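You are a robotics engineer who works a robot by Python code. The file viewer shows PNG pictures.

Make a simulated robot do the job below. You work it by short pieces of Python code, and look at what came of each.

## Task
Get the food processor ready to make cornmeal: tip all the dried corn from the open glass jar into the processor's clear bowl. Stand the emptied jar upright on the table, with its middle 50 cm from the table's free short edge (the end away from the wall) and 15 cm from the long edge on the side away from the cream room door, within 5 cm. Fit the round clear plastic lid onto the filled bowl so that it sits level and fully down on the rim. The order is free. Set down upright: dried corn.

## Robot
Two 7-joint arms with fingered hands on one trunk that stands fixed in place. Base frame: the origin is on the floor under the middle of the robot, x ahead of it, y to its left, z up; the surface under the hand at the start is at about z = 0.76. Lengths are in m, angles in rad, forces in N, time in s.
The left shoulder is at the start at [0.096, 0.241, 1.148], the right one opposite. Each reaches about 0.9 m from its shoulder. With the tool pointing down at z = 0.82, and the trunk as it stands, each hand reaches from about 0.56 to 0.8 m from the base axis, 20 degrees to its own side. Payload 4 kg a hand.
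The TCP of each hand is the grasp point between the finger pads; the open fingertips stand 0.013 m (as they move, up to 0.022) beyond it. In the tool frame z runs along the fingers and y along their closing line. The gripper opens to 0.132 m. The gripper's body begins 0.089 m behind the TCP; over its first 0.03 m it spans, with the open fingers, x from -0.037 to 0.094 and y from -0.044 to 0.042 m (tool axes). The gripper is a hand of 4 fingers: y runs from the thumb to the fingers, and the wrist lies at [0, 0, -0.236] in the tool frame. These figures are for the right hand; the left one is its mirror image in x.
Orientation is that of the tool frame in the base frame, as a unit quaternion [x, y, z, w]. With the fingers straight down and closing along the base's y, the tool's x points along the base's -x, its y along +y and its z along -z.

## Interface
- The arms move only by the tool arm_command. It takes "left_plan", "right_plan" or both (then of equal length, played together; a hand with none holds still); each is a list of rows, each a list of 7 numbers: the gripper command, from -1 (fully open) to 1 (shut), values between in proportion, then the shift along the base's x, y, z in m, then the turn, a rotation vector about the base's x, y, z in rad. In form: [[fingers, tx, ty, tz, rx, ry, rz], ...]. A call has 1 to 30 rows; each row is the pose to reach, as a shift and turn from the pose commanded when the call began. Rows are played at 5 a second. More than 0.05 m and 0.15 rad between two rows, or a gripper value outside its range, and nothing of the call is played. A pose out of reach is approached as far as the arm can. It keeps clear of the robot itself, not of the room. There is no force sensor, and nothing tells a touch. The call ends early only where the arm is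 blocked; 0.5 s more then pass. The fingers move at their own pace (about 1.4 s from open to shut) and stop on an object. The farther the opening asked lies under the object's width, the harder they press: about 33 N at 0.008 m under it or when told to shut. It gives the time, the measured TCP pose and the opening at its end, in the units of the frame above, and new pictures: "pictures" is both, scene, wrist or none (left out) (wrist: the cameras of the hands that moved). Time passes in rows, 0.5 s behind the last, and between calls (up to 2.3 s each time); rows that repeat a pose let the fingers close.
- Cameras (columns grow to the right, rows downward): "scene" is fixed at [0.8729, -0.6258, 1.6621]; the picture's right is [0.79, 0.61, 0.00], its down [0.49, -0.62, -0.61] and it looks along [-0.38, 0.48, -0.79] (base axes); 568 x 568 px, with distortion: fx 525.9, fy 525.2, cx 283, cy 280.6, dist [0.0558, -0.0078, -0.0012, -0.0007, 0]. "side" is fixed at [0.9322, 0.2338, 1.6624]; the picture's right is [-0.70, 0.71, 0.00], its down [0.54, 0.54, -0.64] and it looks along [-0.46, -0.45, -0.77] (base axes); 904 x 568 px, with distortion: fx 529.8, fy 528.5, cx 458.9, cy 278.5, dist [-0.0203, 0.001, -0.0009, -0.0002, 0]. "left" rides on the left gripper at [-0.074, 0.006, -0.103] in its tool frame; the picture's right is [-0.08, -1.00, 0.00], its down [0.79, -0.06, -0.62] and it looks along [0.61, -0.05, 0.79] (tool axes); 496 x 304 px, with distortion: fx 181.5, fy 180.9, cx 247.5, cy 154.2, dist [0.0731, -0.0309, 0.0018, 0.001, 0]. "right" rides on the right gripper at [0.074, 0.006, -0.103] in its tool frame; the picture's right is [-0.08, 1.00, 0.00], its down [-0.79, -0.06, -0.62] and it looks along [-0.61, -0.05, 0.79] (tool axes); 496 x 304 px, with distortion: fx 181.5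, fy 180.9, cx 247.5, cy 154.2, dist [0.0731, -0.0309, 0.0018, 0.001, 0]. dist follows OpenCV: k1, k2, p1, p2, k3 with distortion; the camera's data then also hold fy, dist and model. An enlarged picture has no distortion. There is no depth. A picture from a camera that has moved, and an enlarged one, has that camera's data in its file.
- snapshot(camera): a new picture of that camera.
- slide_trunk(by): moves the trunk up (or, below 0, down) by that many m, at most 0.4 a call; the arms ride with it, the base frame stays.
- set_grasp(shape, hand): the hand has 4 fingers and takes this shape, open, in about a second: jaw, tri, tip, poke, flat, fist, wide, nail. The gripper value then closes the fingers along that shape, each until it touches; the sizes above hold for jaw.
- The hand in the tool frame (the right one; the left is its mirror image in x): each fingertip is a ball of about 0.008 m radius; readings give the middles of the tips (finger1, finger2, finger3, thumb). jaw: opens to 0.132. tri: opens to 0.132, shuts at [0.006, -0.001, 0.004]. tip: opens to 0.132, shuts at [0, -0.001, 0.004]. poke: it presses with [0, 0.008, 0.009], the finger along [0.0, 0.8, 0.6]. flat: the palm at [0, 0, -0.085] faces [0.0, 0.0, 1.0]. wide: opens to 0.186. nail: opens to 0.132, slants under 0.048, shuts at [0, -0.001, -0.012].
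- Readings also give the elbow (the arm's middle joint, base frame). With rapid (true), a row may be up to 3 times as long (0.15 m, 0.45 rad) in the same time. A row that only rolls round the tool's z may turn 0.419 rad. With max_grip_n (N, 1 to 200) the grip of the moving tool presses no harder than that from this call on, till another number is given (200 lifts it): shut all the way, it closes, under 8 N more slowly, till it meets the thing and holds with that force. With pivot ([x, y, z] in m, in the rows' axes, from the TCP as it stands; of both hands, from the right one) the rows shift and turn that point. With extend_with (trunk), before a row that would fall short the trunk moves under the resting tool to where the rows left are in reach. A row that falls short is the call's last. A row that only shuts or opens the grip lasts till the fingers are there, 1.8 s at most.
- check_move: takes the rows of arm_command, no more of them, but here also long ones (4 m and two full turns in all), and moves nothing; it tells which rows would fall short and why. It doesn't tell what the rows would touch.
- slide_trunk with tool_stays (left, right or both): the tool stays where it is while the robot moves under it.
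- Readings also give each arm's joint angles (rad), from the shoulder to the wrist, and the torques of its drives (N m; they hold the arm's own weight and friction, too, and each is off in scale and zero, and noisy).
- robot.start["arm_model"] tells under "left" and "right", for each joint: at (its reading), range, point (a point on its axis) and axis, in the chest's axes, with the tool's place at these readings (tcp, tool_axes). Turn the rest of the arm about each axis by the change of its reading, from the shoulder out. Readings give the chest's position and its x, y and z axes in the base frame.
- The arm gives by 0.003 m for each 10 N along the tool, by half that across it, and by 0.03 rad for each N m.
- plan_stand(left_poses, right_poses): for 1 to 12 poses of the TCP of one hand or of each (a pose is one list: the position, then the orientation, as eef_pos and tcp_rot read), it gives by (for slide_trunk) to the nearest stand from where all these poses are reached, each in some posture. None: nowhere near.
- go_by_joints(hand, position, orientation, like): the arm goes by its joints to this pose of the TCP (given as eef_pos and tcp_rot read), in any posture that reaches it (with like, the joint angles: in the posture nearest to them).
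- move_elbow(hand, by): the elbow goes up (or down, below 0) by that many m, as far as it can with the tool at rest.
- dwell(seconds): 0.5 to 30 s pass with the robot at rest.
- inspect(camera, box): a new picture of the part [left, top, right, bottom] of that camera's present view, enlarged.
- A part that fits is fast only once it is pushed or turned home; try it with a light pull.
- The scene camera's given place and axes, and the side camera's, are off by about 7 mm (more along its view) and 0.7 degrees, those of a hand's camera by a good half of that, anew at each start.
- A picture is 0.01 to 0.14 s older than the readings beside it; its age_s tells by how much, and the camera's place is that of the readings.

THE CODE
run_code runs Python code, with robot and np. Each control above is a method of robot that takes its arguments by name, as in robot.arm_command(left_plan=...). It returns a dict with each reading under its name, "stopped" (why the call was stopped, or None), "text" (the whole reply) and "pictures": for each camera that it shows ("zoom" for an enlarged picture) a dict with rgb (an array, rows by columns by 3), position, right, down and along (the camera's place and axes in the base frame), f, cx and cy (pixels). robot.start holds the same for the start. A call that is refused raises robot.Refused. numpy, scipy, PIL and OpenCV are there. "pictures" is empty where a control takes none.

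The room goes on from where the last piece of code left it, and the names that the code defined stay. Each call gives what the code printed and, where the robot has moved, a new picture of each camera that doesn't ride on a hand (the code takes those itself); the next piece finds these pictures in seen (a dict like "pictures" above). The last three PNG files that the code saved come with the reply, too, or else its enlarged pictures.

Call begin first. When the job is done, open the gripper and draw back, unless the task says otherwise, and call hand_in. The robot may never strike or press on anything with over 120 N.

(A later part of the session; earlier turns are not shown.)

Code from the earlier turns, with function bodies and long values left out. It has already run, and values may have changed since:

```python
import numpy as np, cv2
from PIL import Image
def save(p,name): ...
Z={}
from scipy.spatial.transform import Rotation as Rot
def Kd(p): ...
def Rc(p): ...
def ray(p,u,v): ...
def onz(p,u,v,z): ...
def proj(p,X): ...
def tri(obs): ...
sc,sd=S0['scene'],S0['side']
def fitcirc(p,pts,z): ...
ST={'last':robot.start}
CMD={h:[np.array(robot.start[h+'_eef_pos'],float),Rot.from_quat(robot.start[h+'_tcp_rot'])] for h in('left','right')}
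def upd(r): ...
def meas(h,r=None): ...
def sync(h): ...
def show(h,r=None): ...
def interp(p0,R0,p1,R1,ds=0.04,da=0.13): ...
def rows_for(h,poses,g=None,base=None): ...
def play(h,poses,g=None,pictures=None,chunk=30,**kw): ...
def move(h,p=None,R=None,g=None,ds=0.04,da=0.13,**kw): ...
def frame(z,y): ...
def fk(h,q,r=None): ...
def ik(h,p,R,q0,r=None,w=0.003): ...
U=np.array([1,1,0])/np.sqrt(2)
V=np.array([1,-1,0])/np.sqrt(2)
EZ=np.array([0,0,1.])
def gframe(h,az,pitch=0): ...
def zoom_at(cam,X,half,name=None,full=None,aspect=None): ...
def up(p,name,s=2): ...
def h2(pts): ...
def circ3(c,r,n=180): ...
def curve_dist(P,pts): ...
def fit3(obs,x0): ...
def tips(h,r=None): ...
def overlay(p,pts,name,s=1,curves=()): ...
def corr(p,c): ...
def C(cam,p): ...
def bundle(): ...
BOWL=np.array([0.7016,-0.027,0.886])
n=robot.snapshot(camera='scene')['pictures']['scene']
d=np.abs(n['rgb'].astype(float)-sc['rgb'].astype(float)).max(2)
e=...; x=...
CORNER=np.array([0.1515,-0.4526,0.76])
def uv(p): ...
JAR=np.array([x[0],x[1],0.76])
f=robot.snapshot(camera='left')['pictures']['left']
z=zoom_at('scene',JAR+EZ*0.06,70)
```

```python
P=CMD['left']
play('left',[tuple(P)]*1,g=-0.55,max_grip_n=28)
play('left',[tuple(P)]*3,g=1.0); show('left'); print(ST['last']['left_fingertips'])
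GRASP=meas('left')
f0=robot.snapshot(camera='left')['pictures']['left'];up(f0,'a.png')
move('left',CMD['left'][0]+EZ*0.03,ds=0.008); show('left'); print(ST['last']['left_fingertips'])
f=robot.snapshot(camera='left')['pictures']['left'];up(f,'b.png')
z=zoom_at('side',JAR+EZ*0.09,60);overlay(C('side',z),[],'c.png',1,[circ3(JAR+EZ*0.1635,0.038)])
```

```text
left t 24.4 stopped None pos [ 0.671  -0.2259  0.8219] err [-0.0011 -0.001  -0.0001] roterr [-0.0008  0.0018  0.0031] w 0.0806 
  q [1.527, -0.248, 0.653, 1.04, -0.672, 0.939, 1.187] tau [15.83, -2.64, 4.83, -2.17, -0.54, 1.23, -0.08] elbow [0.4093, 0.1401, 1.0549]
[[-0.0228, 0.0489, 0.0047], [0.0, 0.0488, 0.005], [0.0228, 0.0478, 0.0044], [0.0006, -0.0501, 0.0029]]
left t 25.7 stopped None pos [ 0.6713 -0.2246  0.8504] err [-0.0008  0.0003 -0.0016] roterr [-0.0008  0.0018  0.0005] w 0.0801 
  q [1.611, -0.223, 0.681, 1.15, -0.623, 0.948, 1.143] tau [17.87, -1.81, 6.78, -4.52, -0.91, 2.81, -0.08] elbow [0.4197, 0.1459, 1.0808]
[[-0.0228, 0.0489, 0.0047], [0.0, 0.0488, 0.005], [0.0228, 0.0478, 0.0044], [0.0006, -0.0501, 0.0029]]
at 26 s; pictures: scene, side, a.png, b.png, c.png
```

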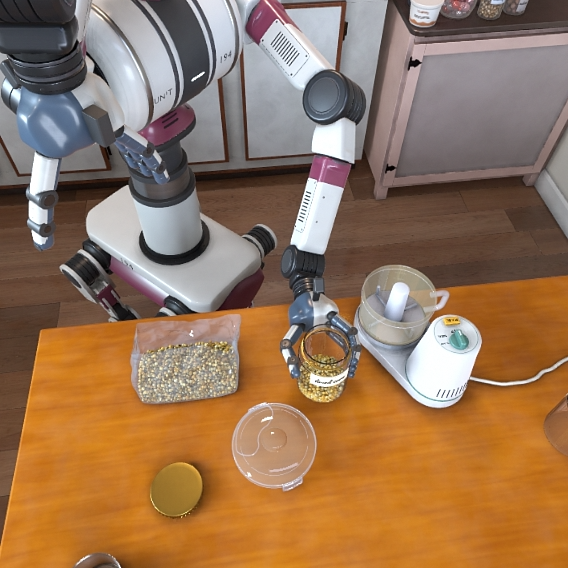

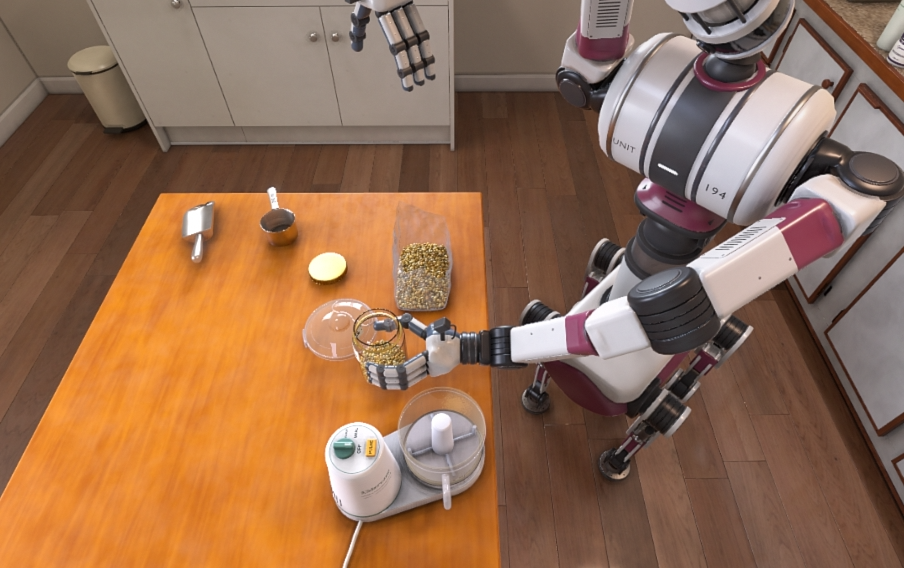

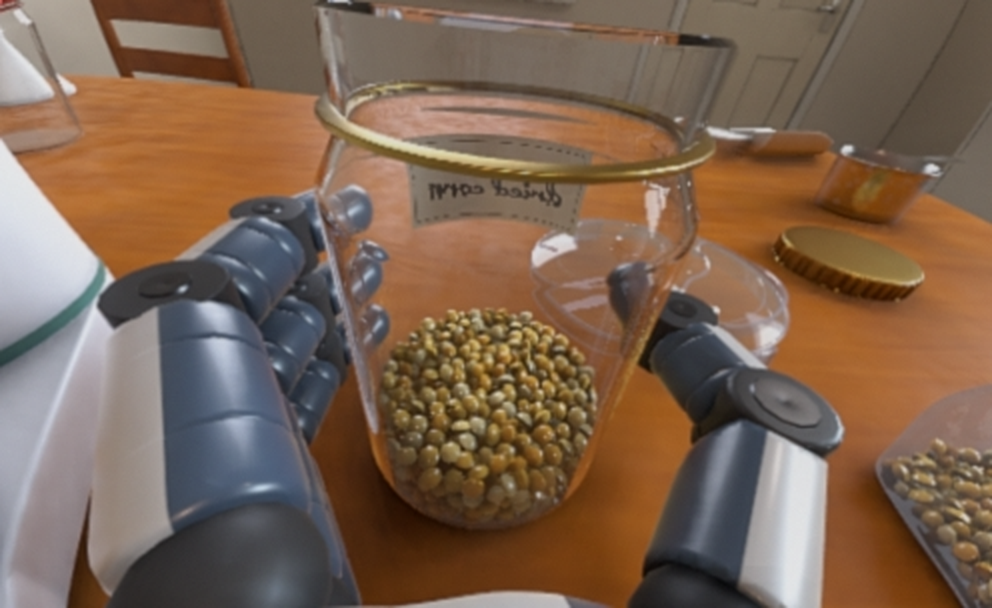

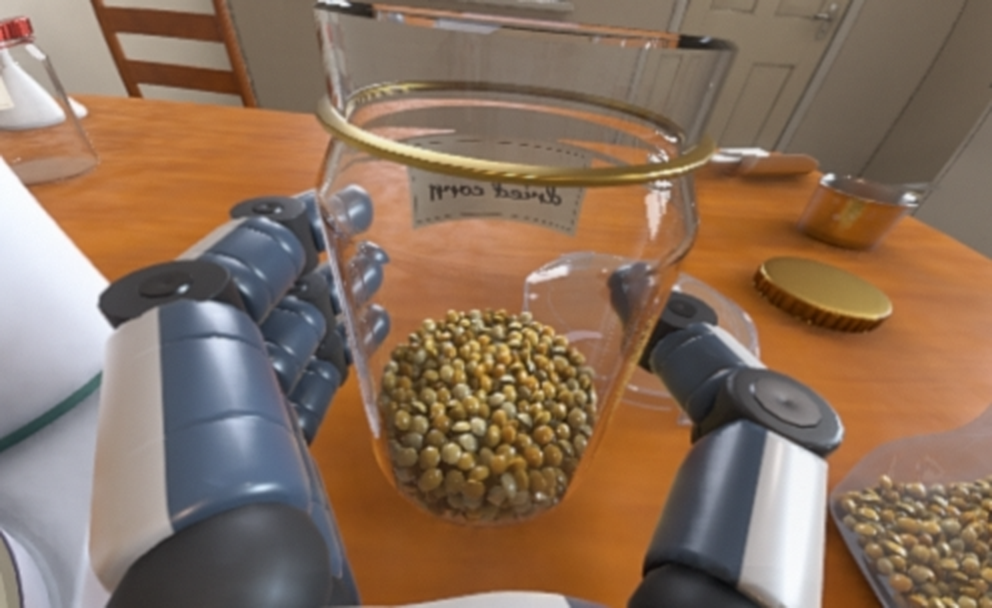

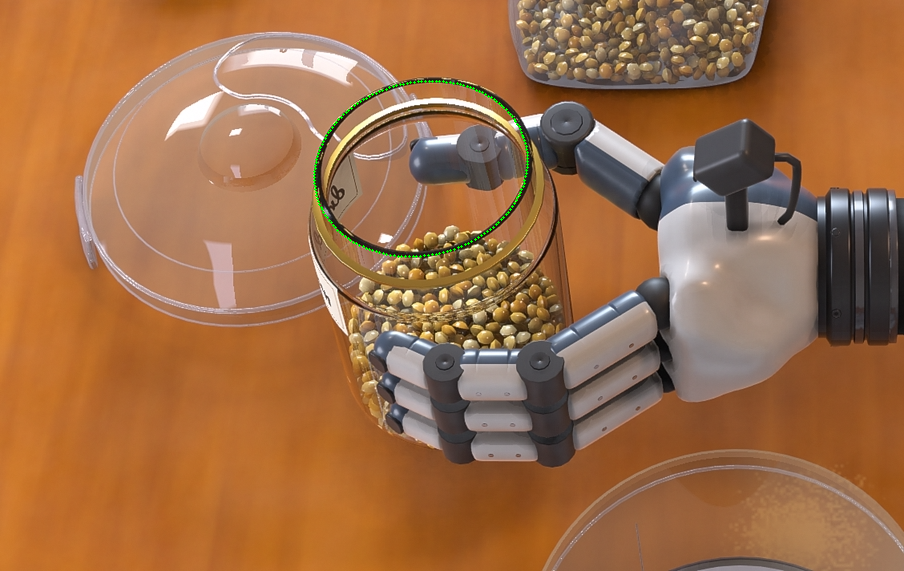

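```python
print('handle',tri([(C('scene',Z['sc_proc']),376,157),(C('side',Z['sd_proc']),584,440)]), onz(C('left',Z['b1']),145/2,335/2,0.866),onz(C('left',Z['b1']),235/2,335/2,0.866))
print('tower top',fit3([(C('scene',Z['sc_proc']),[(334,285),(410,236),(489,310),(415,366)]),(C('side',Z['sd_proc']),[(166,285),(262,196),(344,275),(250,367)])],[0.83,-0.07,0.925,0.04]))
print('tower base',fit3([(C('scene',Z['sc_proc']),[(235,425),(270,492),(350,534),(420,518)]),(C('side',Z['sd_proc']),[(423,385),(385,480),(280,523),(215,500)])],[0.83,-0.07,0.79,0.06]))
JC=np.array([0,-0.001,-0.007]); JM=-0.0715; JB=0.062
def jar_cloud():
    P=[];t=np.linspace(0,2*np.pi,48,endpoint=False)
    for h in np.linspace(0,0.1335,28):
        r=np.interp(h,[0,0.10,0.115,0.12,0.124,0.1335],[0.044,0.044,0.040,0.042,0.0395,0.0395])
        P.append(np.c_[np.full(48,JB-h),JC[1]+r*np.cos(t),JC[2]+r*np.sin(t)])
    return np.vstack(P)
def box(lo,hi,s=0.006):
    g=np.meshgrid(*[np.linspace(a,b,int((b-a)/s)+2) for a,b in zip(lo,hi)]);return np.c_[[x.ravel() for x in g]].T
HC=np.vstack([box([-.014,-.062,-.01],[.014,-.04,.014]),box([-.014,-.078,-.03],[.014,-.045,-.01]),box([-.014,-.087,-.065],[.014,-.045,-.03]),box([-.014,-.07,-.09],[.014,-.02,-.065]),box([-.04,-.046,-.14],[.04,.046,-.085],.01),box([-.094,-.02,-.125],[-.04,.025,-.089]),box([-.04,.04,-.08],[.04,.082,.014],.01),box([-.045,-.045,-.28],[.045,.045,-.14],.015)])
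JCL=jar_cloud()
from scipy.spatial import cKDTree
```

```text
handle (array([0.764 , 0.0463, 0.8556]), [0.001607560718437001, 0.0016075607184370868]) [0.7593 0.0517 0.866 ] [0.7408 0.0307 0.866 ]
tower top (array([ 0.8261, -0.0779,  0.9255,  0.0358]), np.float64(1.037332709503942))
tower base (array([ 0.8263, -0.0759,  0.7937,  0.0568]), np.float64(1.0304797513379162))
at 26 s; pictures: none, as the robot has not moved
```

```python
TOW=np.array([0.826,-0.077,0.0]); HAZ=np.radians(51); HD=np.array([np.cos(HAZ),np.sin(HAZ),0])
OB=[circ3([*BOWL[:2],z],0.069) for z in np.arange(0.80,0.8861,0.0043)]
OB+=[circ3([*BOWL[:2],z],r,24) for z in np.arange(0.81,0.9011,0.0045) for r in(0.016,0.008)]
OB+=[circ3([*TOW[:2],z],np.interp(z,[0.794,0.926],[0.058,0.046]),80) for z in np.arange(0.79,0.927,0.004)]+[circ3([*TOW[:2],0.942],r,40) for r in(0.01,0.02,0.033)]
OB+=[np.array([[*(BOWL+HD*r+np.cross(EZ,HD)*s)[:2],z] for r in np.arange(0.069,0.11,0.004) for s in(-.005,0,.005) for z in np.arange(0.81,0.8725,0.004)])]
OB=np.vstack(OB);OT=cKDTree(OB)
def pour_pose(az,th,r,z):
    R0,zd,l=gframe('left',az);R=Rot.from_rotvec(zd*np.radians(th))*R0
    lip_t=JC+np.array([JM,-0.038,0]);lip=BOWL+l*r;lip[2]=z
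    return lip-R.apply(lip_t),R
def clear(p,R): return OT.query(p+R.apply(JCL))[0].min(),OT.query(p+R.apply(HC))[0].min()
for az in(-10,-20):
    q=np.array(ST['last']['left_joint angles']);print('az',az)
    for th in (30,45,55,65,75,85,95,105,120,135,150,165):
        r=0.042
        z=1.03
        while z>0.88 and min(clear(*pour_pose(az,th,r,z-0.002)))>0.009: z-=0.002
        p,R=pour_pose(az,th,r,z);q,e=ik('left',p,R,q)
        print(th,round(z,3),np.round(clear(p,R),3),p,np.round(q,2),round(e,4))
```

```text
az -10
30 0.994 [0.025 0.01 ] [0.7279 0.0816 0.9516] [ 2.08  0.06  0.41  1.79 -0.08  1.39  0.66] 0.0001
45 0.99 [0.048 0.01 ] [0.7294 0.0901 0.967 ] [ 2.16 -0.    0.33  1.82 -0.04  1.37  0.49] 0.0
55 0.972 [0.049 0.009] [0.7298 0.0929 0.9629] [ 2.16 -0.05  0.27  1.81 -0.01  1.38  0.39] 0.0
65 0.958 [0.048 0.009] [0.7299 0.0932 0.9631] [ 2.18 -0.11  0.22  1.81  0.02  1.38  0.28] 0.0
75 0.91 [0.01  0.019] [0.7295 0.0911 0.9292] [ 2.1  -0.18  0.16  1.75  0.05  1.41  0.17] 0.0
85 0.904 [0.011 0.025] [0.7287 0.0866 0.9366] [ 2.12 -0.24  0.12  1.76  0.09  1.4   0.05] 0.0
95 0.898 [0.01  0.028] [0.7276 0.0799 0.9431] [ 2.15 -0.31  0.08  1.77  0.14  1.38 -0.07] 0.0
105 0.892 [0.009 0.023] [0.726  0.0712 0.9482] [ 2.17 -0.38  0.05  1.78  0.19  1.36 -0.2 ] 0.0
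120 0.886 [0.01  0.015] [0.7232 0.0549 0.9555] [ 2.2  -0.4   0.08  1.78  0.23  1.35 -0.48] 0.0
135 0.88 [0.011 0.013] [0.7198 0.0358 0.9581] [ 2.2  -0.4   0.14  1.77  0.25  1.34 -0.8 ] 0.0
150 0.88 [0.017 0.013] [0.7161 0.0151 0.9614] [ 2.21 -0.4   0.2   1.75  0.28  1.34 -1.12] 0.0
165 0.88 [0.016 0.013] [ 0.7125 -0.0057  0.9592] [ 2.19 -0.4   0.25  1.72  0.3   1.34 -1.44] 0.0
az -20
30 0.994 [0.013 0.01 ] [0.7463 0.0754 0.9516] [ 2.08  0.11  0.37  1.71 -0.33  1.24  0.75] 0.0001
45 0.99 [0.04 0.01] [0.7493 0.0835 0.967 ] [ 2.14  0.05  0.28  1.73 -0.29  1.25  0.59] 0.0
55 0.972 [0.047 0.009] [0.7502 0.0861 0.9629] [ 2.15  0.    0.22  1.72 -0.27  1.27  0.48] 0.0
65 0.958 [0.048 0.009] [0.7503 0.0865 0.9631] [ 2.16 -0.05  0.17  1.72 -0.24  1.28  0.37] 0.0
75 0.916 [0.016 0.01 ] [0.7496 0.0845 0.9352] [ 2.09 -0.11  0.11  1.67 -0.21  1.32  0.24] 0.0
85 0.904 [0.011 0.009] [0.7481 0.0802 0.9366] [ 2.1  -0.17  0.07  1.68 -0.17  1.33  0.12] 0.0
95 0.898 [0.01  0.013] [0.7457 0.0738 0.9431] [ 2.12 -0.24  0.03  1.69 -0.12  1.34  0.  ] 0.0
105 0.892 [0.009 0.017] [0.7427 0.0655 0.9482] [ 2.14 -0.3  -0.01  1.71 -0.07  1.34 -0.12] 0.0
120 0.886 [0.01  0.015] [0.7371 0.0499 0.9555] [ 2.17 -0.4  -0.05  1.73  0.    1.33 -0.32] 0.0
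135 0.88 [0.011 0.013] [0.7304 0.0317 0.9581] [ 2.19 -0.4   0.01  1.74  0.02  1.33 -0.64] 0.0
150 0.88 [0.017 0.013] [0.7232 0.0119 0.9614] [ 2.2  -0.4   0.08  1.75  0.05  1.32 -0.96] 0.0
165 0.88 [0.016 0.013] [ 0.716  -0.0079  0.9592] [ 2.2  -0.4   0.14  1.74  0.07  1.32 -1.28] 0.0
at 26 s; pictures: none, as the robot has not moved
```

```python
AZ=-3
def lipz(th): return float(np.interp(th,[0,30,45,55,65,75,85,95,105,120,135,180],[1.09,1.0,0.962,0.942,0.926,0.914,0.907,0.902,0.899,0.895,0.893,0.893]))
def lipr(th): return float(np.interp(th,[0,45,95,130,180],[0.055,0.040,0.040,0.042,0.042]))
def PP(th): return pour_pose(AZ,th,lipr(th),lipz(th))
q=np.array(ST['last']['left_joint angles'])
for th in range(0,171,10):
    p,R=PP(th);q,e=ik('left',p,R,q);print(th,np.round(clear(p,R),3),p,np.round(q,2),round(e,4))
move('left',[*CMD['left'][0][:2],1.03],ds=0.025)
move('left',*PP(0),ds=0.025,da=0.07); show('left')
print(robot.check_move(left_plan=rows_for('left',[PP(t) for t in range(6,169,6)]))['text'])
```

```text
0 [0.065 0.095] [0.7135 0.0665 1.0185] [2.11 0.2  0.72 1.89 0.05 1.45 0.83] 0.0001
10 [0.042 0.069] [0.714  0.075  0.9964] [2.1  0.16 0.64 1.88 0.04 1.47 0.75] 0.0
20 [0.025 0.041] [0.7143 0.0819 0.9762] [2.09 0.12 0.56 1.85 0.04 1.48 0.65] 0.0
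30 [0.03  0.016] [0.7146 0.087  0.9576] [2.07 0.07 0.49 1.83 0.05 1.49 0.56] 0.0
40 [0.03  0.001] [0.7147 0.09   0.945 ] [2.07 0.01 0.43 1.81 0.07 1.49 0.45] 0.0
50 [0.026 0.   ] [0.7149 0.0923 0.9359] [ 2.07 -0.04  0.37  1.79  0.1   1.49  0.35] 0.0
60 [0.021 0.001] [0.7149 0.0939 0.932 ] [ 2.07 -0.09  0.32  1.79  0.13  1.49  0.23] 0.0
70 [0.016 0.012] [0.7149 0.093  0.9322] [ 2.09 -0.14  0.28  1.79  0.17  1.48  0.12] 0.0
80 [0.013 0.021] [0.7147 0.0897 0.9365] [ 2.12 -0.2   0.24  1.79  0.22  1.46 -0.  ] 0.0
90 [0.014 0.029] [0.7144 0.084  0.9435] [ 2.15 -0.26  0.21  1.8   0.27  1.44 -0.13] 0.0
100 [0.015 0.032] [0.714  0.0764 0.9513] [ 2.18 -0.32  0.18  1.81  0.32  1.41 -0.26] 0.0
110 [0.017 0.026] [0.7135 0.0672 0.9588] [ 2.21 -0.39  0.15  1.81  0.37  1.38 -0.39] 0.0
120 [0.019 0.02 ] [0.713  0.0564 0.9645] [ 2.23 -0.4   0.18  1.8   0.39  1.37 -0.58] 0.0
130 [0.02  0.016] [0.7123 0.0442 0.9695] [ 2.24 -0.4   0.21  1.79  0.41  1.36 -0.79] 0.0
140 [0.022 0.014] [0.7116 0.0306 0.9728] [ 2.24 -0.4   0.25  1.78  0.43  1.36 -1.01] 0.0
150 [0.025 0.013] [0.7109 0.0165 0.9744] [ 2.24 -0.4   0.29  1.75  0.44  1.36 -1.23] 0.0
160 [0.024 0.013] [0.7102 0.0024 0.9735] [ 2.23 -0.4   0.32  1.73  0.45  1.36 -1.44] 0.0
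170 [0.019 0.013] [ 0.7094 -0.0114  0.9702] [ 2.2  -0.4   0.35  1.69  0.46  1.37 -1.66] 0.0
left t 30.6 stopped None pos [0.716  0.0662 1.0192] err [ 0.0025 -0.0003  0.0007] roterr [ 0.0014 -0.      0.    ] w 0.0806 
  q [2.126, 0.204, 0.709, 1.897, 0.056, 1.449, 0.838] tau [17.74, 1.04, 7.1, -3.35, -1.53, 2.29, -0.1] elbow [0.4192, 0.2939, 1.2495]
every row is in reach
left fingertips at the last pose, as now bent (base frame): [[0.712, -0.062, 0.959], [0.712, -0.056, 0.981], [0.712, -0.051, 1.003], [0.715, 0.04, 0.961]]
at 31 s; pictures: scene, side
```

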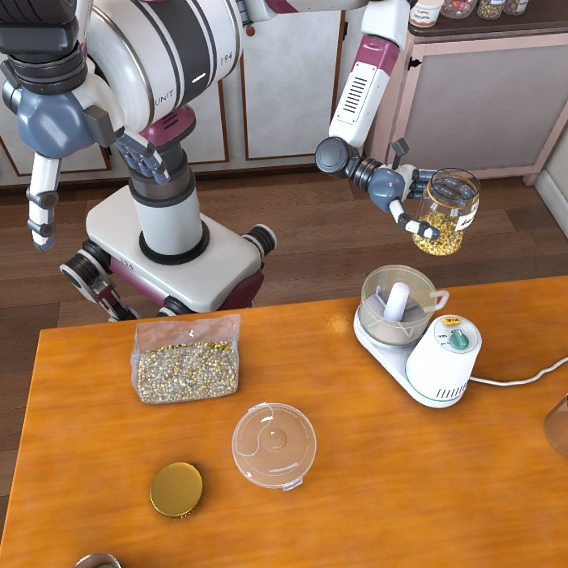

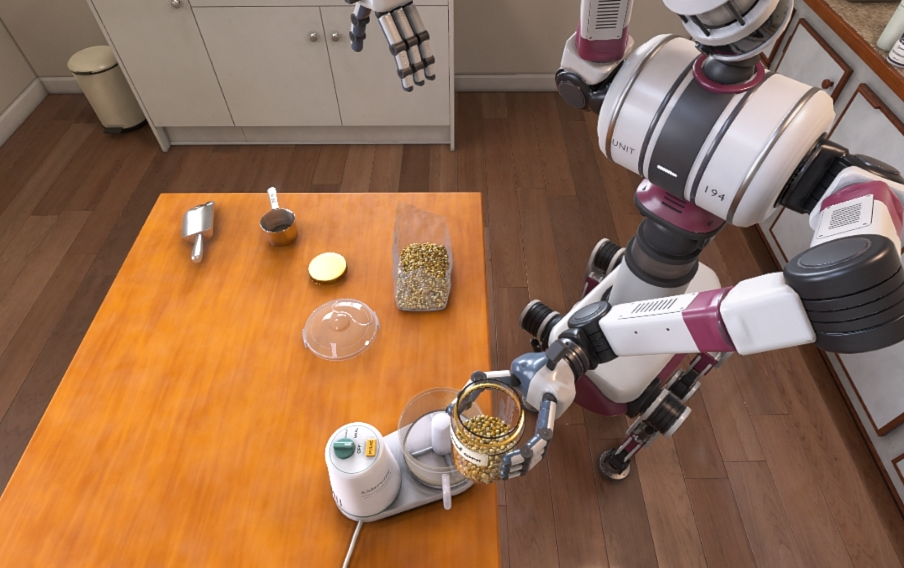

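```python
def lipz(th): return float(np.interp(th,[0,30,45,55,62,68,75,85,95,105,120,135,180],[1.09,1.02,0.994,0.977,0.963,0.942,0.918,0.907,0.902,0.899,0.895,0.893,0.893]))
def lipr(th): return float(np.interp(th,[0,45,68,85,95,130,180],[0.055,0.042,0.043,0.040,0.040,0.042,0.042]))
cl=np.array([clear(*PP(t)) for t in range(0,171,2)]);print(cl.min(0),cl.argmin(0)*2)
if cl.min()>0.009:
    play('left',[PP(t) for t in np.arange(2.5,55.1,2.5)]);show('left')
def jar_curves(h='left'):
    p,R=meas(h);t=np.linspace(0,2*np.pi,60)
    return [p+R.apply(np.c_[np.full(60,JM),JC[1]+.038*np.cos(t),JC[2]+.038*np.sin(t)]),circ3(BOWL,0.068,90)]
def pourlook(ov=True):
    z=zoom_at('scene',BOWL+np.array([0,0.02,0.01]),75);overlay(C('scene',z),[],'a.png',1,jar_curves() if ov else [])
    z=zoom_at('side',BOWL+np.array([0,0.03,0.01]),85);overlay(C('side',z),[],'b.png',1,jar_curves() if ov else [])
    up(robot.snapshot(camera='left')['pictures']['left'],'c.png')
pourlook()
```

```text
[0.0132 0.0082] [86 64]
at 31 s; pictures: a.png, b.png, c.png
```

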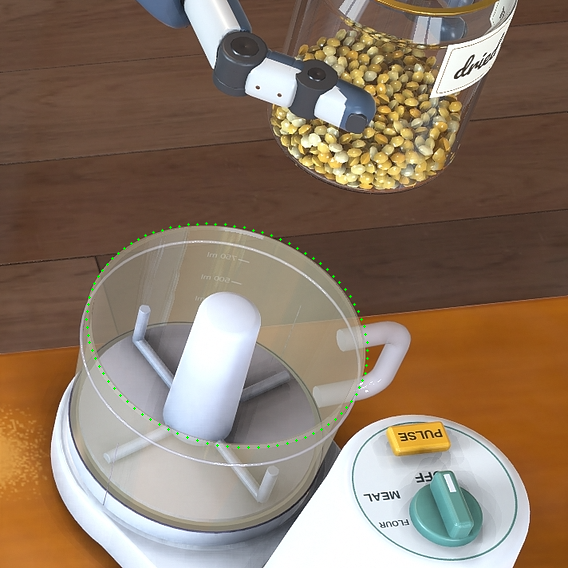

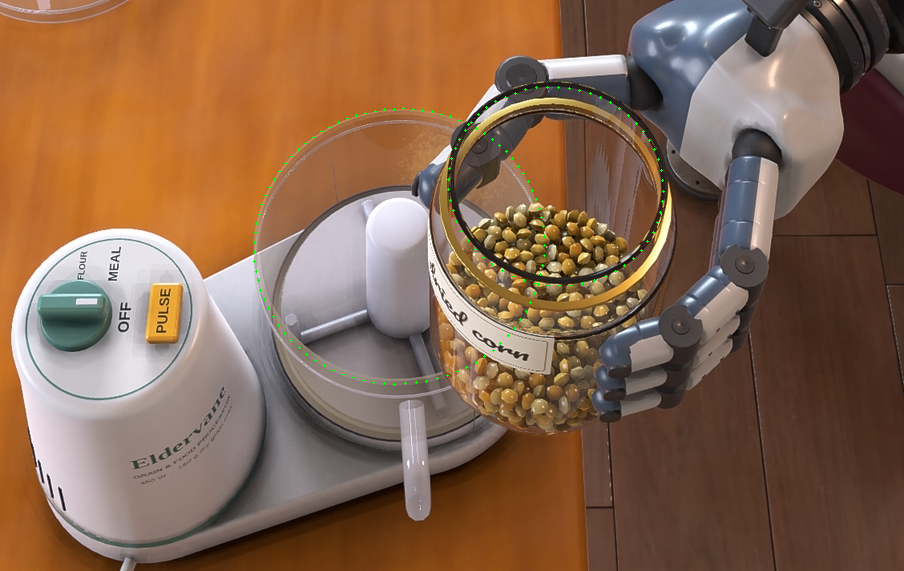

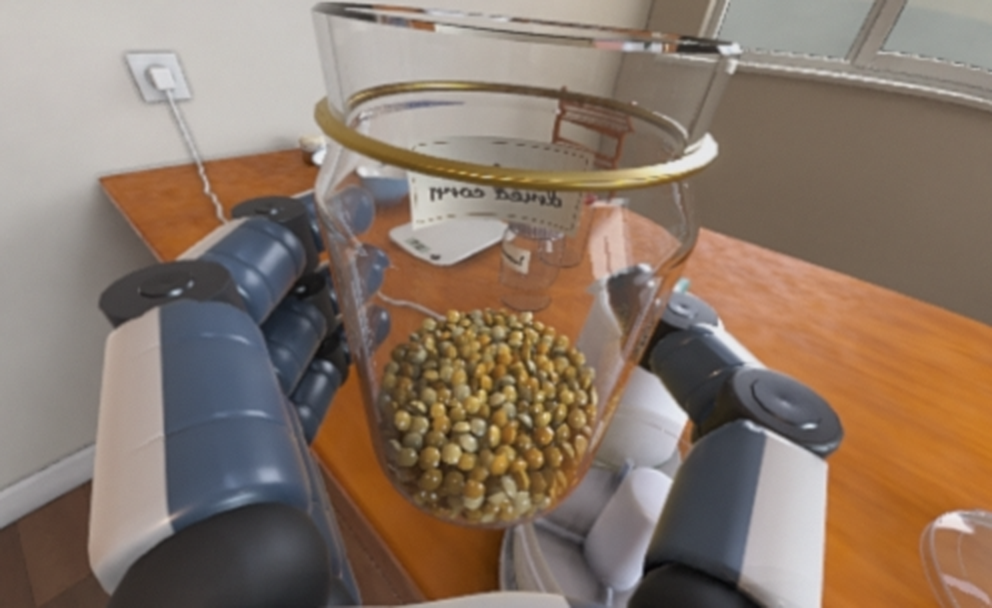

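```python
def lipz(th): return float(np.interp(th,[0,30,45,55,62,68,75,85,95,105,120,135,180],[1.09,1.02,0.994,0.978,0.967,0.949,0.921,0.907,0.902,0.899,0.895,0.893,0.893]))
cl=np.array([clear(*PP(t)) for t in range(0,171,2)]);print(cl.min(0),cl.argmin(0)*2)
if cl.min()>0.009:
    play('left',[PP(t) for t in np.arange(2.5,60.1,2.5)],max_grip_n=35);show('left')
pourlook()
```

```text
[0.0132 0.0104] [86 64]
left t 35.9 stopped None pos [0.7152 0.0957 0.9681] err [ 0.0001 -0.0008 -0.0001] roterr [-0.0047 -0.0003 -0.0034] w 0.0784 
  q [2.187, -0.068, 0.337, 1.864, 0.147, 1.456, 0.23] tau [18.46, 2.35, 2.79, -5.16, -0.54, 2.99, -0.19] elbow [0.4164, 0.2067, 1.2618]
at 37 s; pictures: scene, side, a.png, b.png, c.png
```

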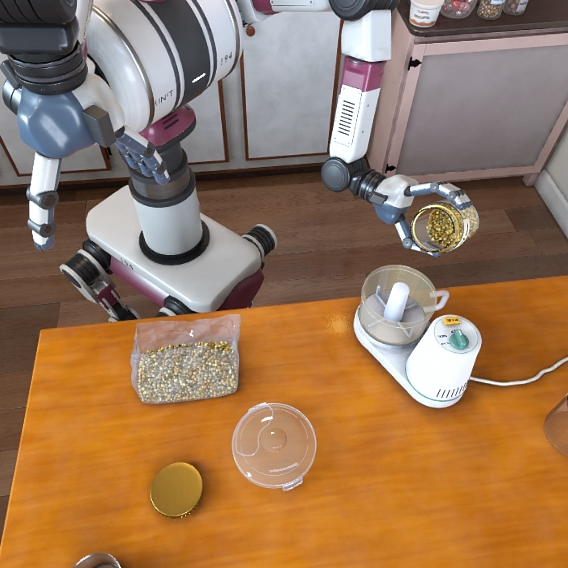

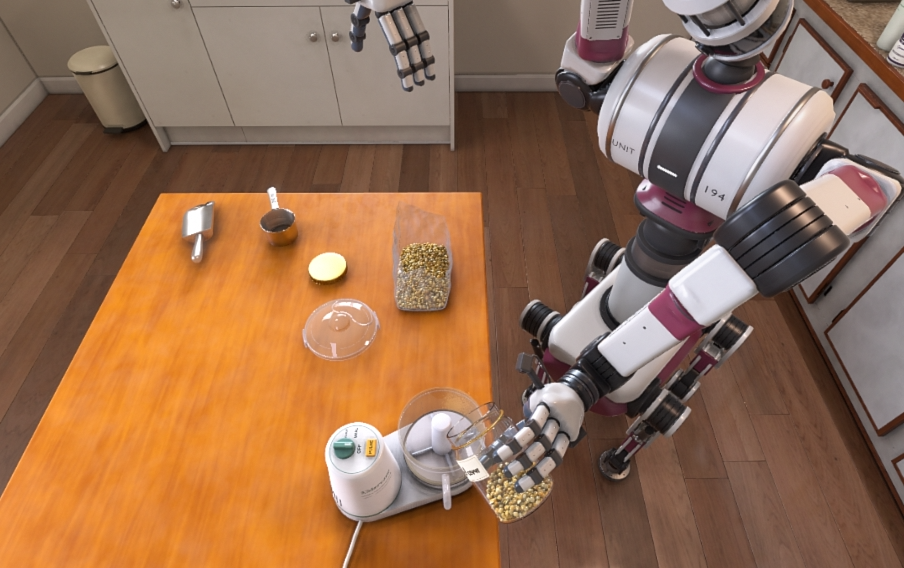

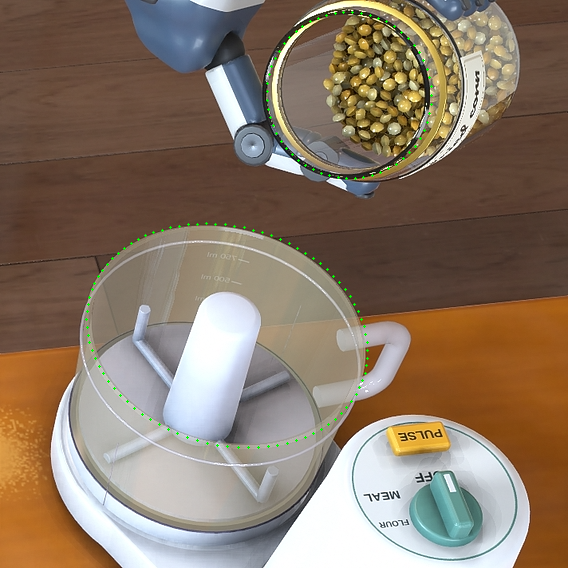

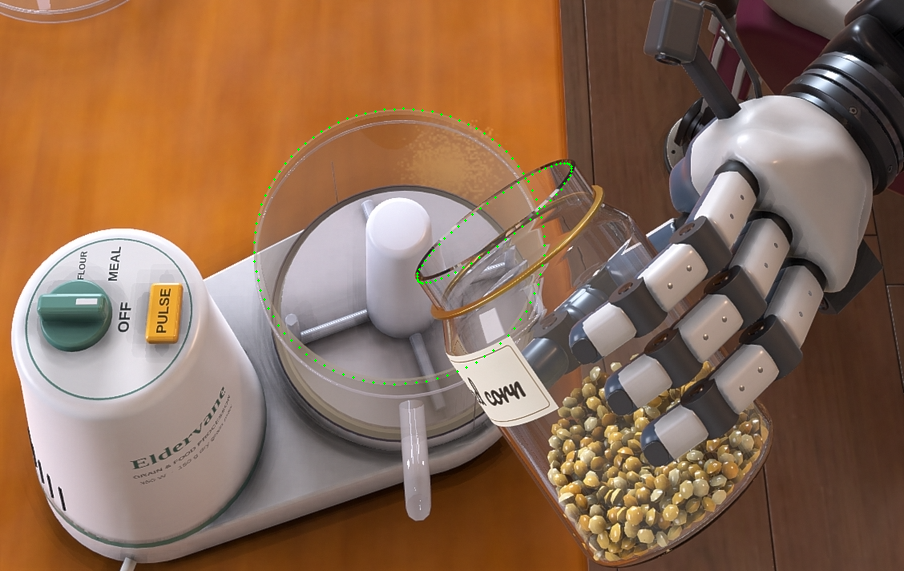

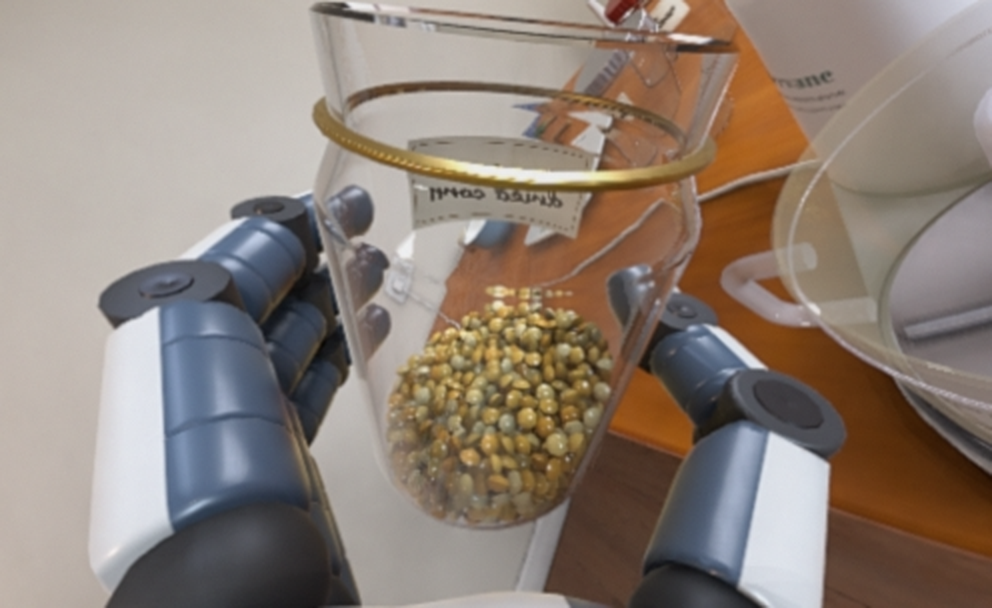

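```python
play('left',[PP(t) for t in np.arange(61,88.1,1.0)]);show('left')
pourlook()
```

```text
left t 42.6 stopped None pos [0.7152 0.0855 0.9409] err [ 0.0007  0.0002 -0.0011] roterr [-0.004   0.0042  0.0013] w 0.0783 
  q [2.122, -0.152, 0.29, 1.803, 0.194, 1.468, -0.202] tau [18.19, 2.27, 2.08, -4.56, -0.59, 2.89, -0.09] elbow [0.4192, 0.1819, 1.2442]
at 43 s; pictures: scene, side, a.png, b.png, c.png
```

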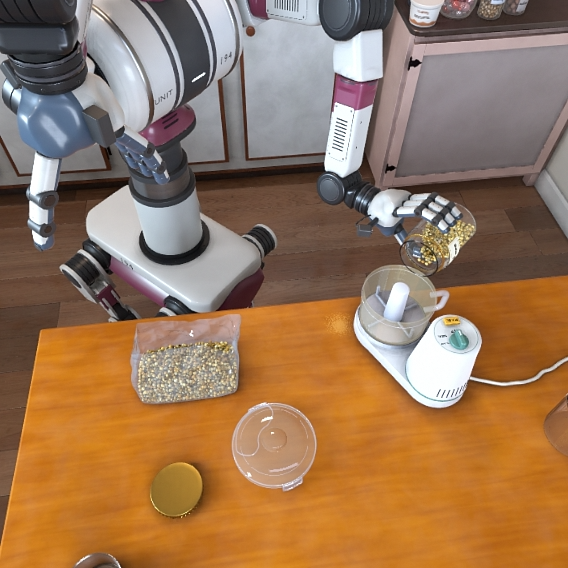

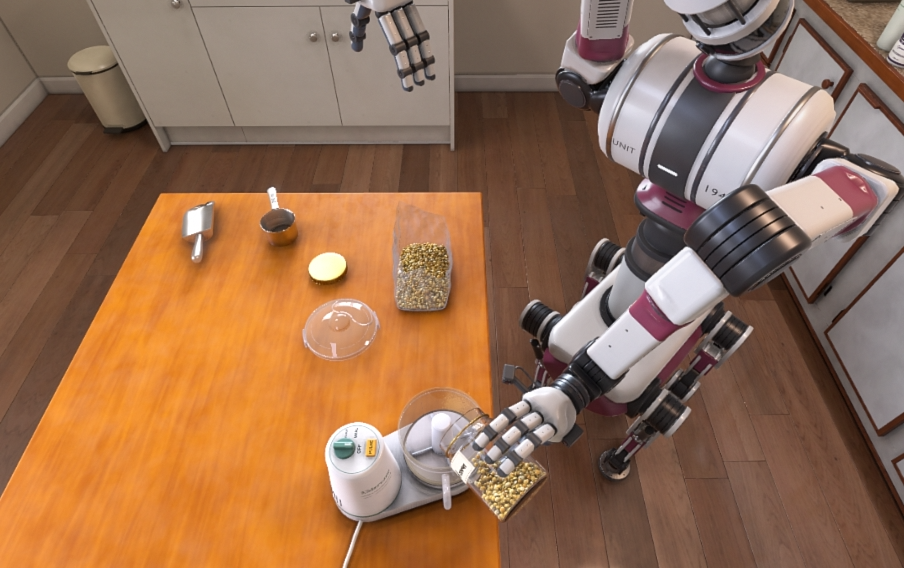

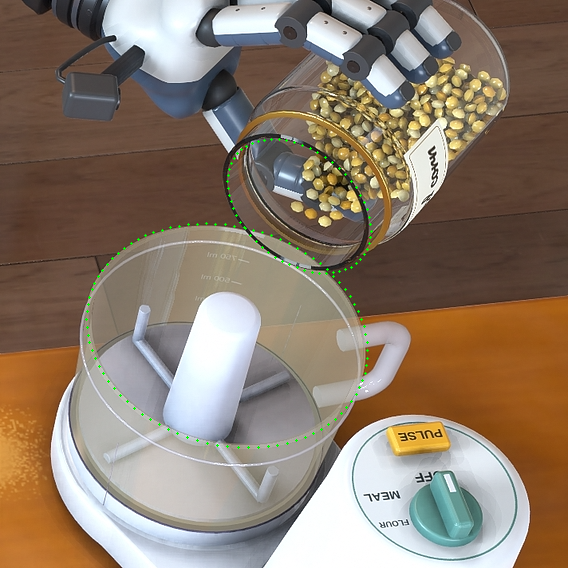

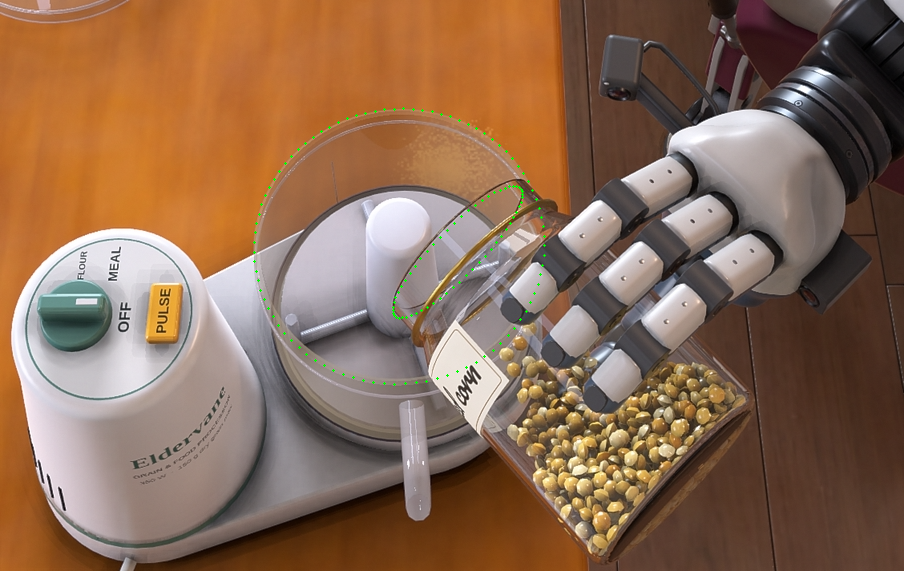

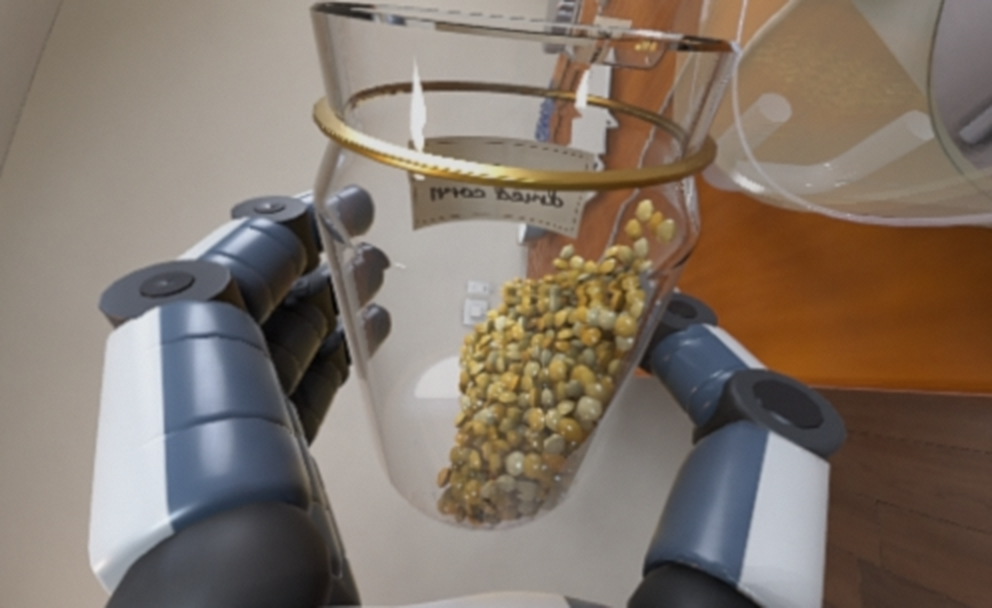

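```python
play('left',[PP(t) for t in np.arange(88.5,104.1,0.5)]);show('left')
pourlook(False)
```

```text
left t 50.9 stopped None pos [0.7144 0.0706 0.9549] err [ 0.0006 -0.0024  0.0005] roterr [0.0005 0.0024 0.0002] w 0.0783 
  q [2.159, -0.171, 0.318, 1.812, 0.229, 1.452, -0.503] tau [17.29, 4.11, 2.06, -5.49, -0.61, 2.88, -0.08] elbow [0.4155, 0.1743, 1.2529]
at 52 s; pictures: scene, side, a.png, b.png, c.png
```

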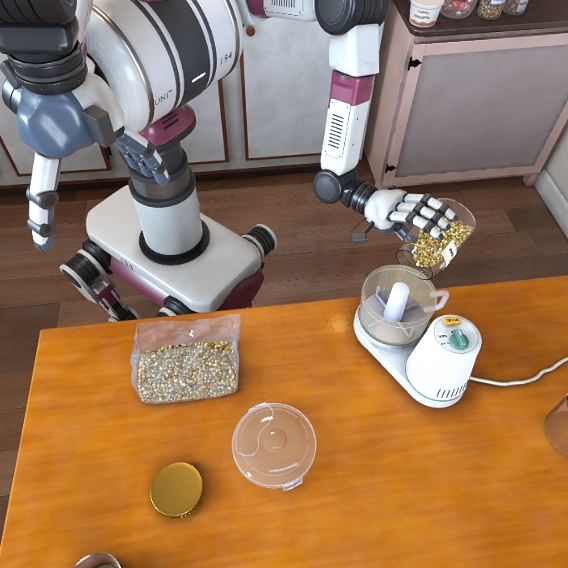

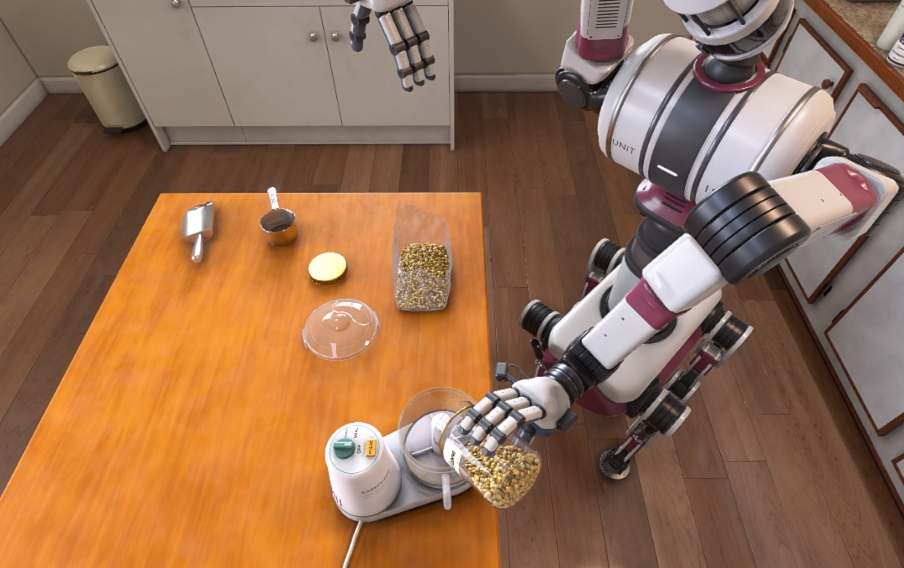

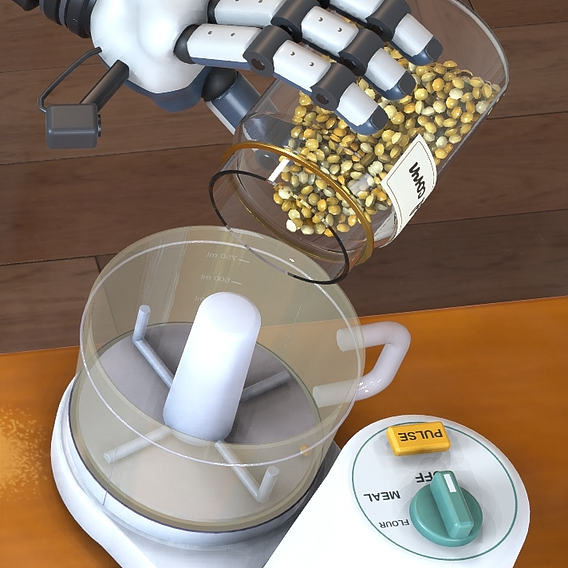

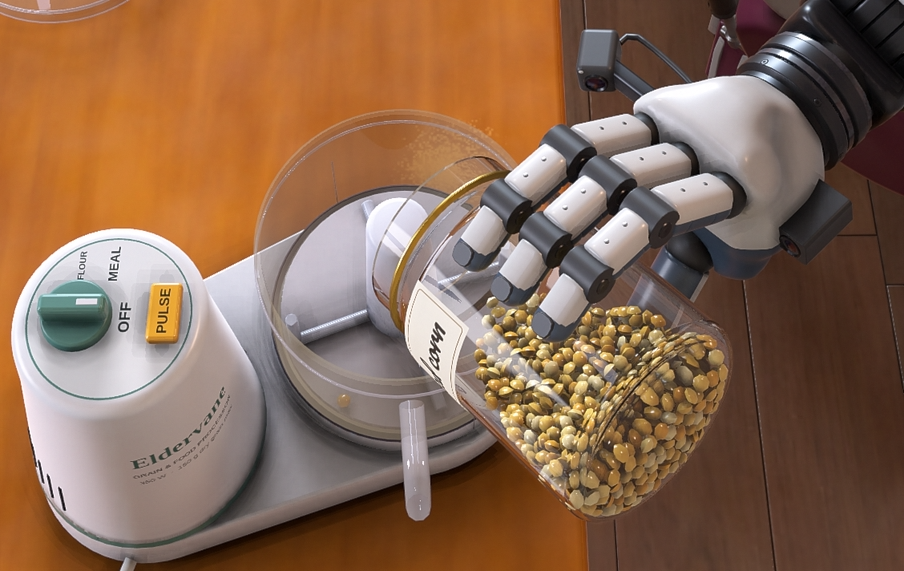

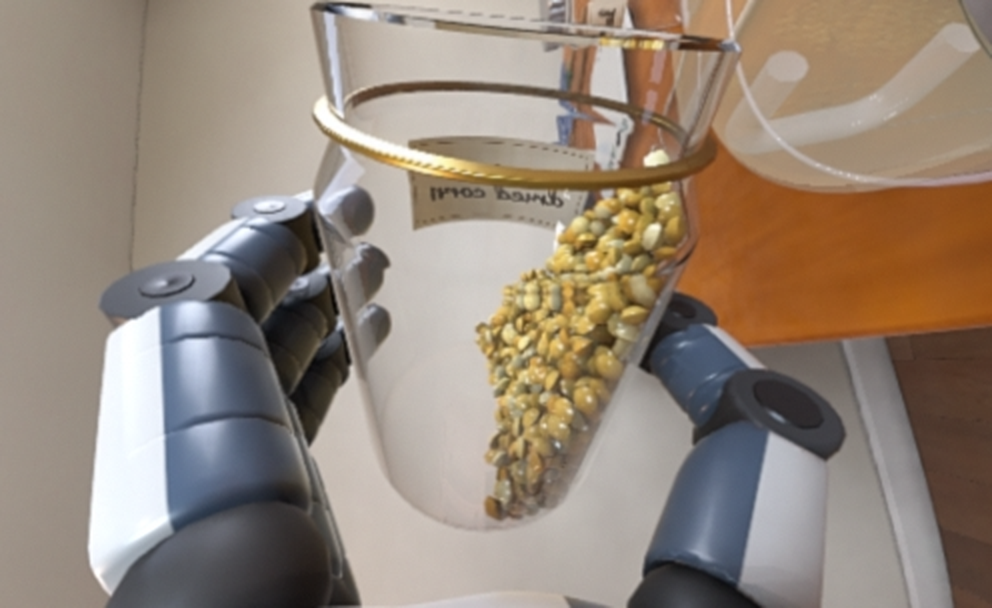

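```python
play('left',[PP(t) for t in np.arange(104.5,119.1,0.5)]);show('left')
pourlook(False)
```

```text
left t 58.2 stopped None pos [0.7136 0.0569 0.9626] err [ 0.0006 -0.0006 -0.0014] roterr [-0.0026  0.001   0.0009] w 0.0783 
  q [2.176, -0.173, 0.363, 1.812, 0.251, 1.449, -0.805] tau [17.78, 3.47, 2.39, -4.96, -0.52, 2.75, -0.12] elbow [0.413, 0.1716, 1.2595]
at 60 s; pictures: scene, side, a.png, b.png, c.png
```

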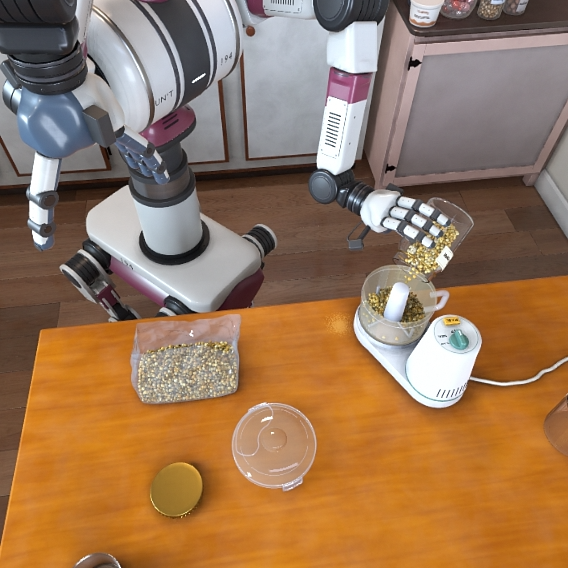

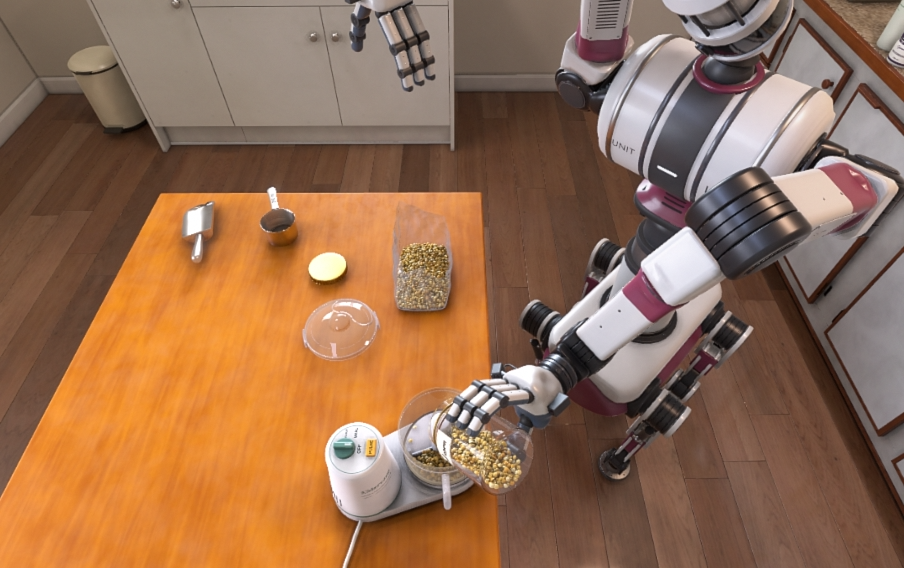

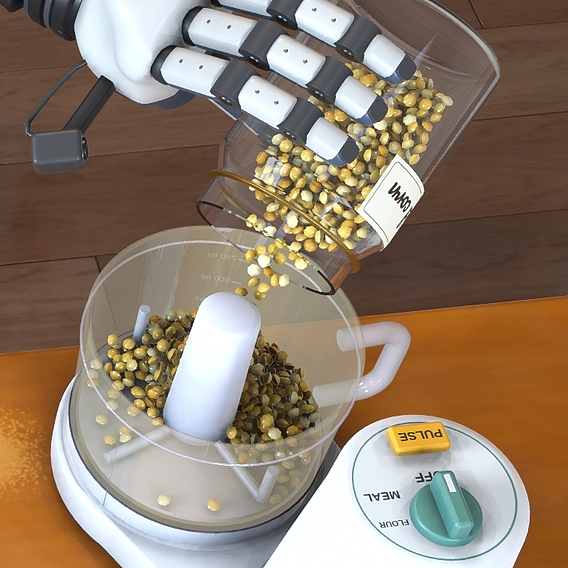

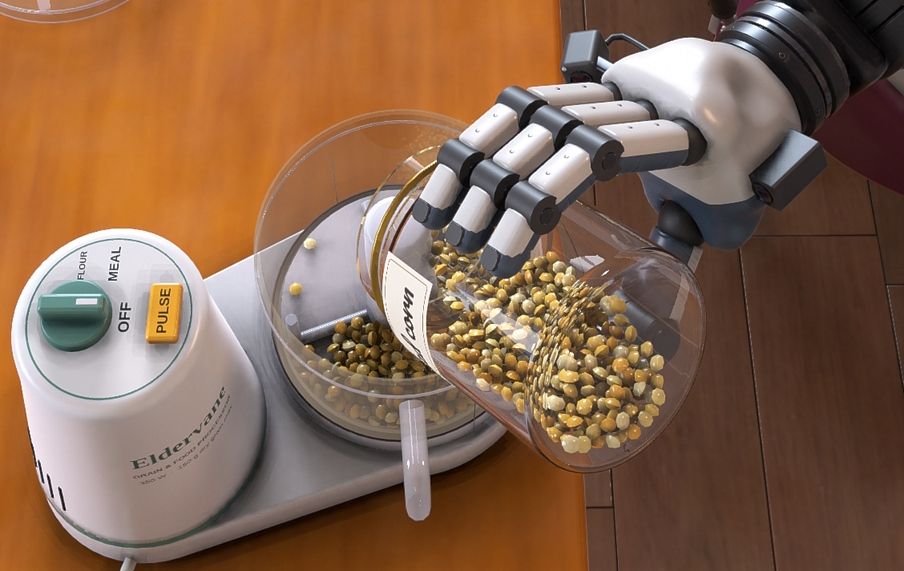

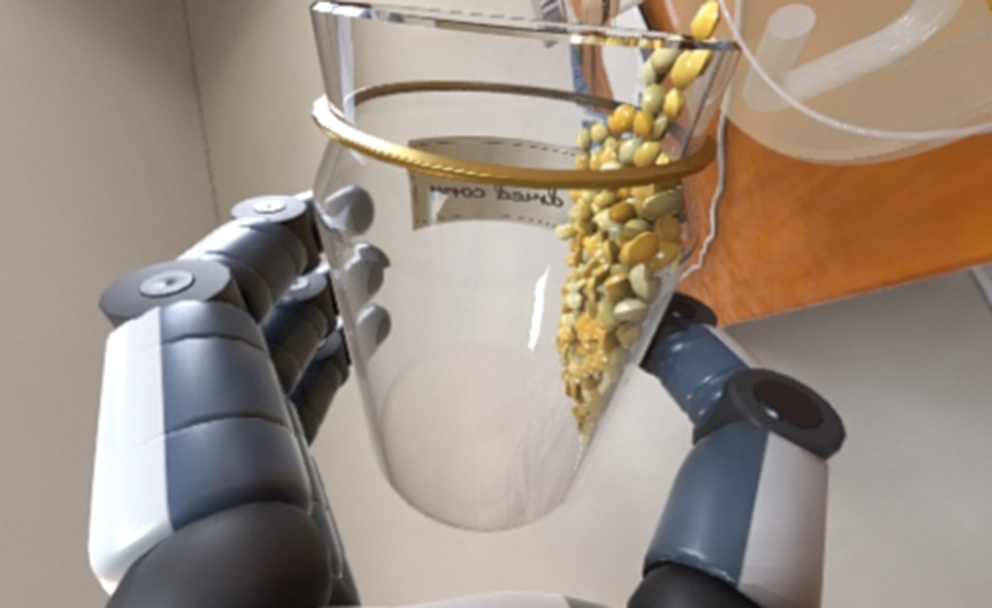

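```python
play('left',[PP(t) for t in np.arange(119.5,140.1,0.5)]);upd(robot.dwell(seconds=1));show('left')
pourlook(False)
```

```text
left t 71.4 stopped None pos [0.7105 0.0305 0.9725] err [-0.0011 -0.0001 -0.0003] roterr [0.0011 0.0039 0.0013] w 0.0779 
  q [2.173, -0.162, 0.452, 1.791, 0.271, 1.449, -1.265] tau [17.18, 4.12, 3.39, -4.81, -0.75, 2.38, -0.07] elbow [0.415, 0.1732, 1.2606]
at 71 s; pictures: scene, side, a.png, b.png, c.png
```

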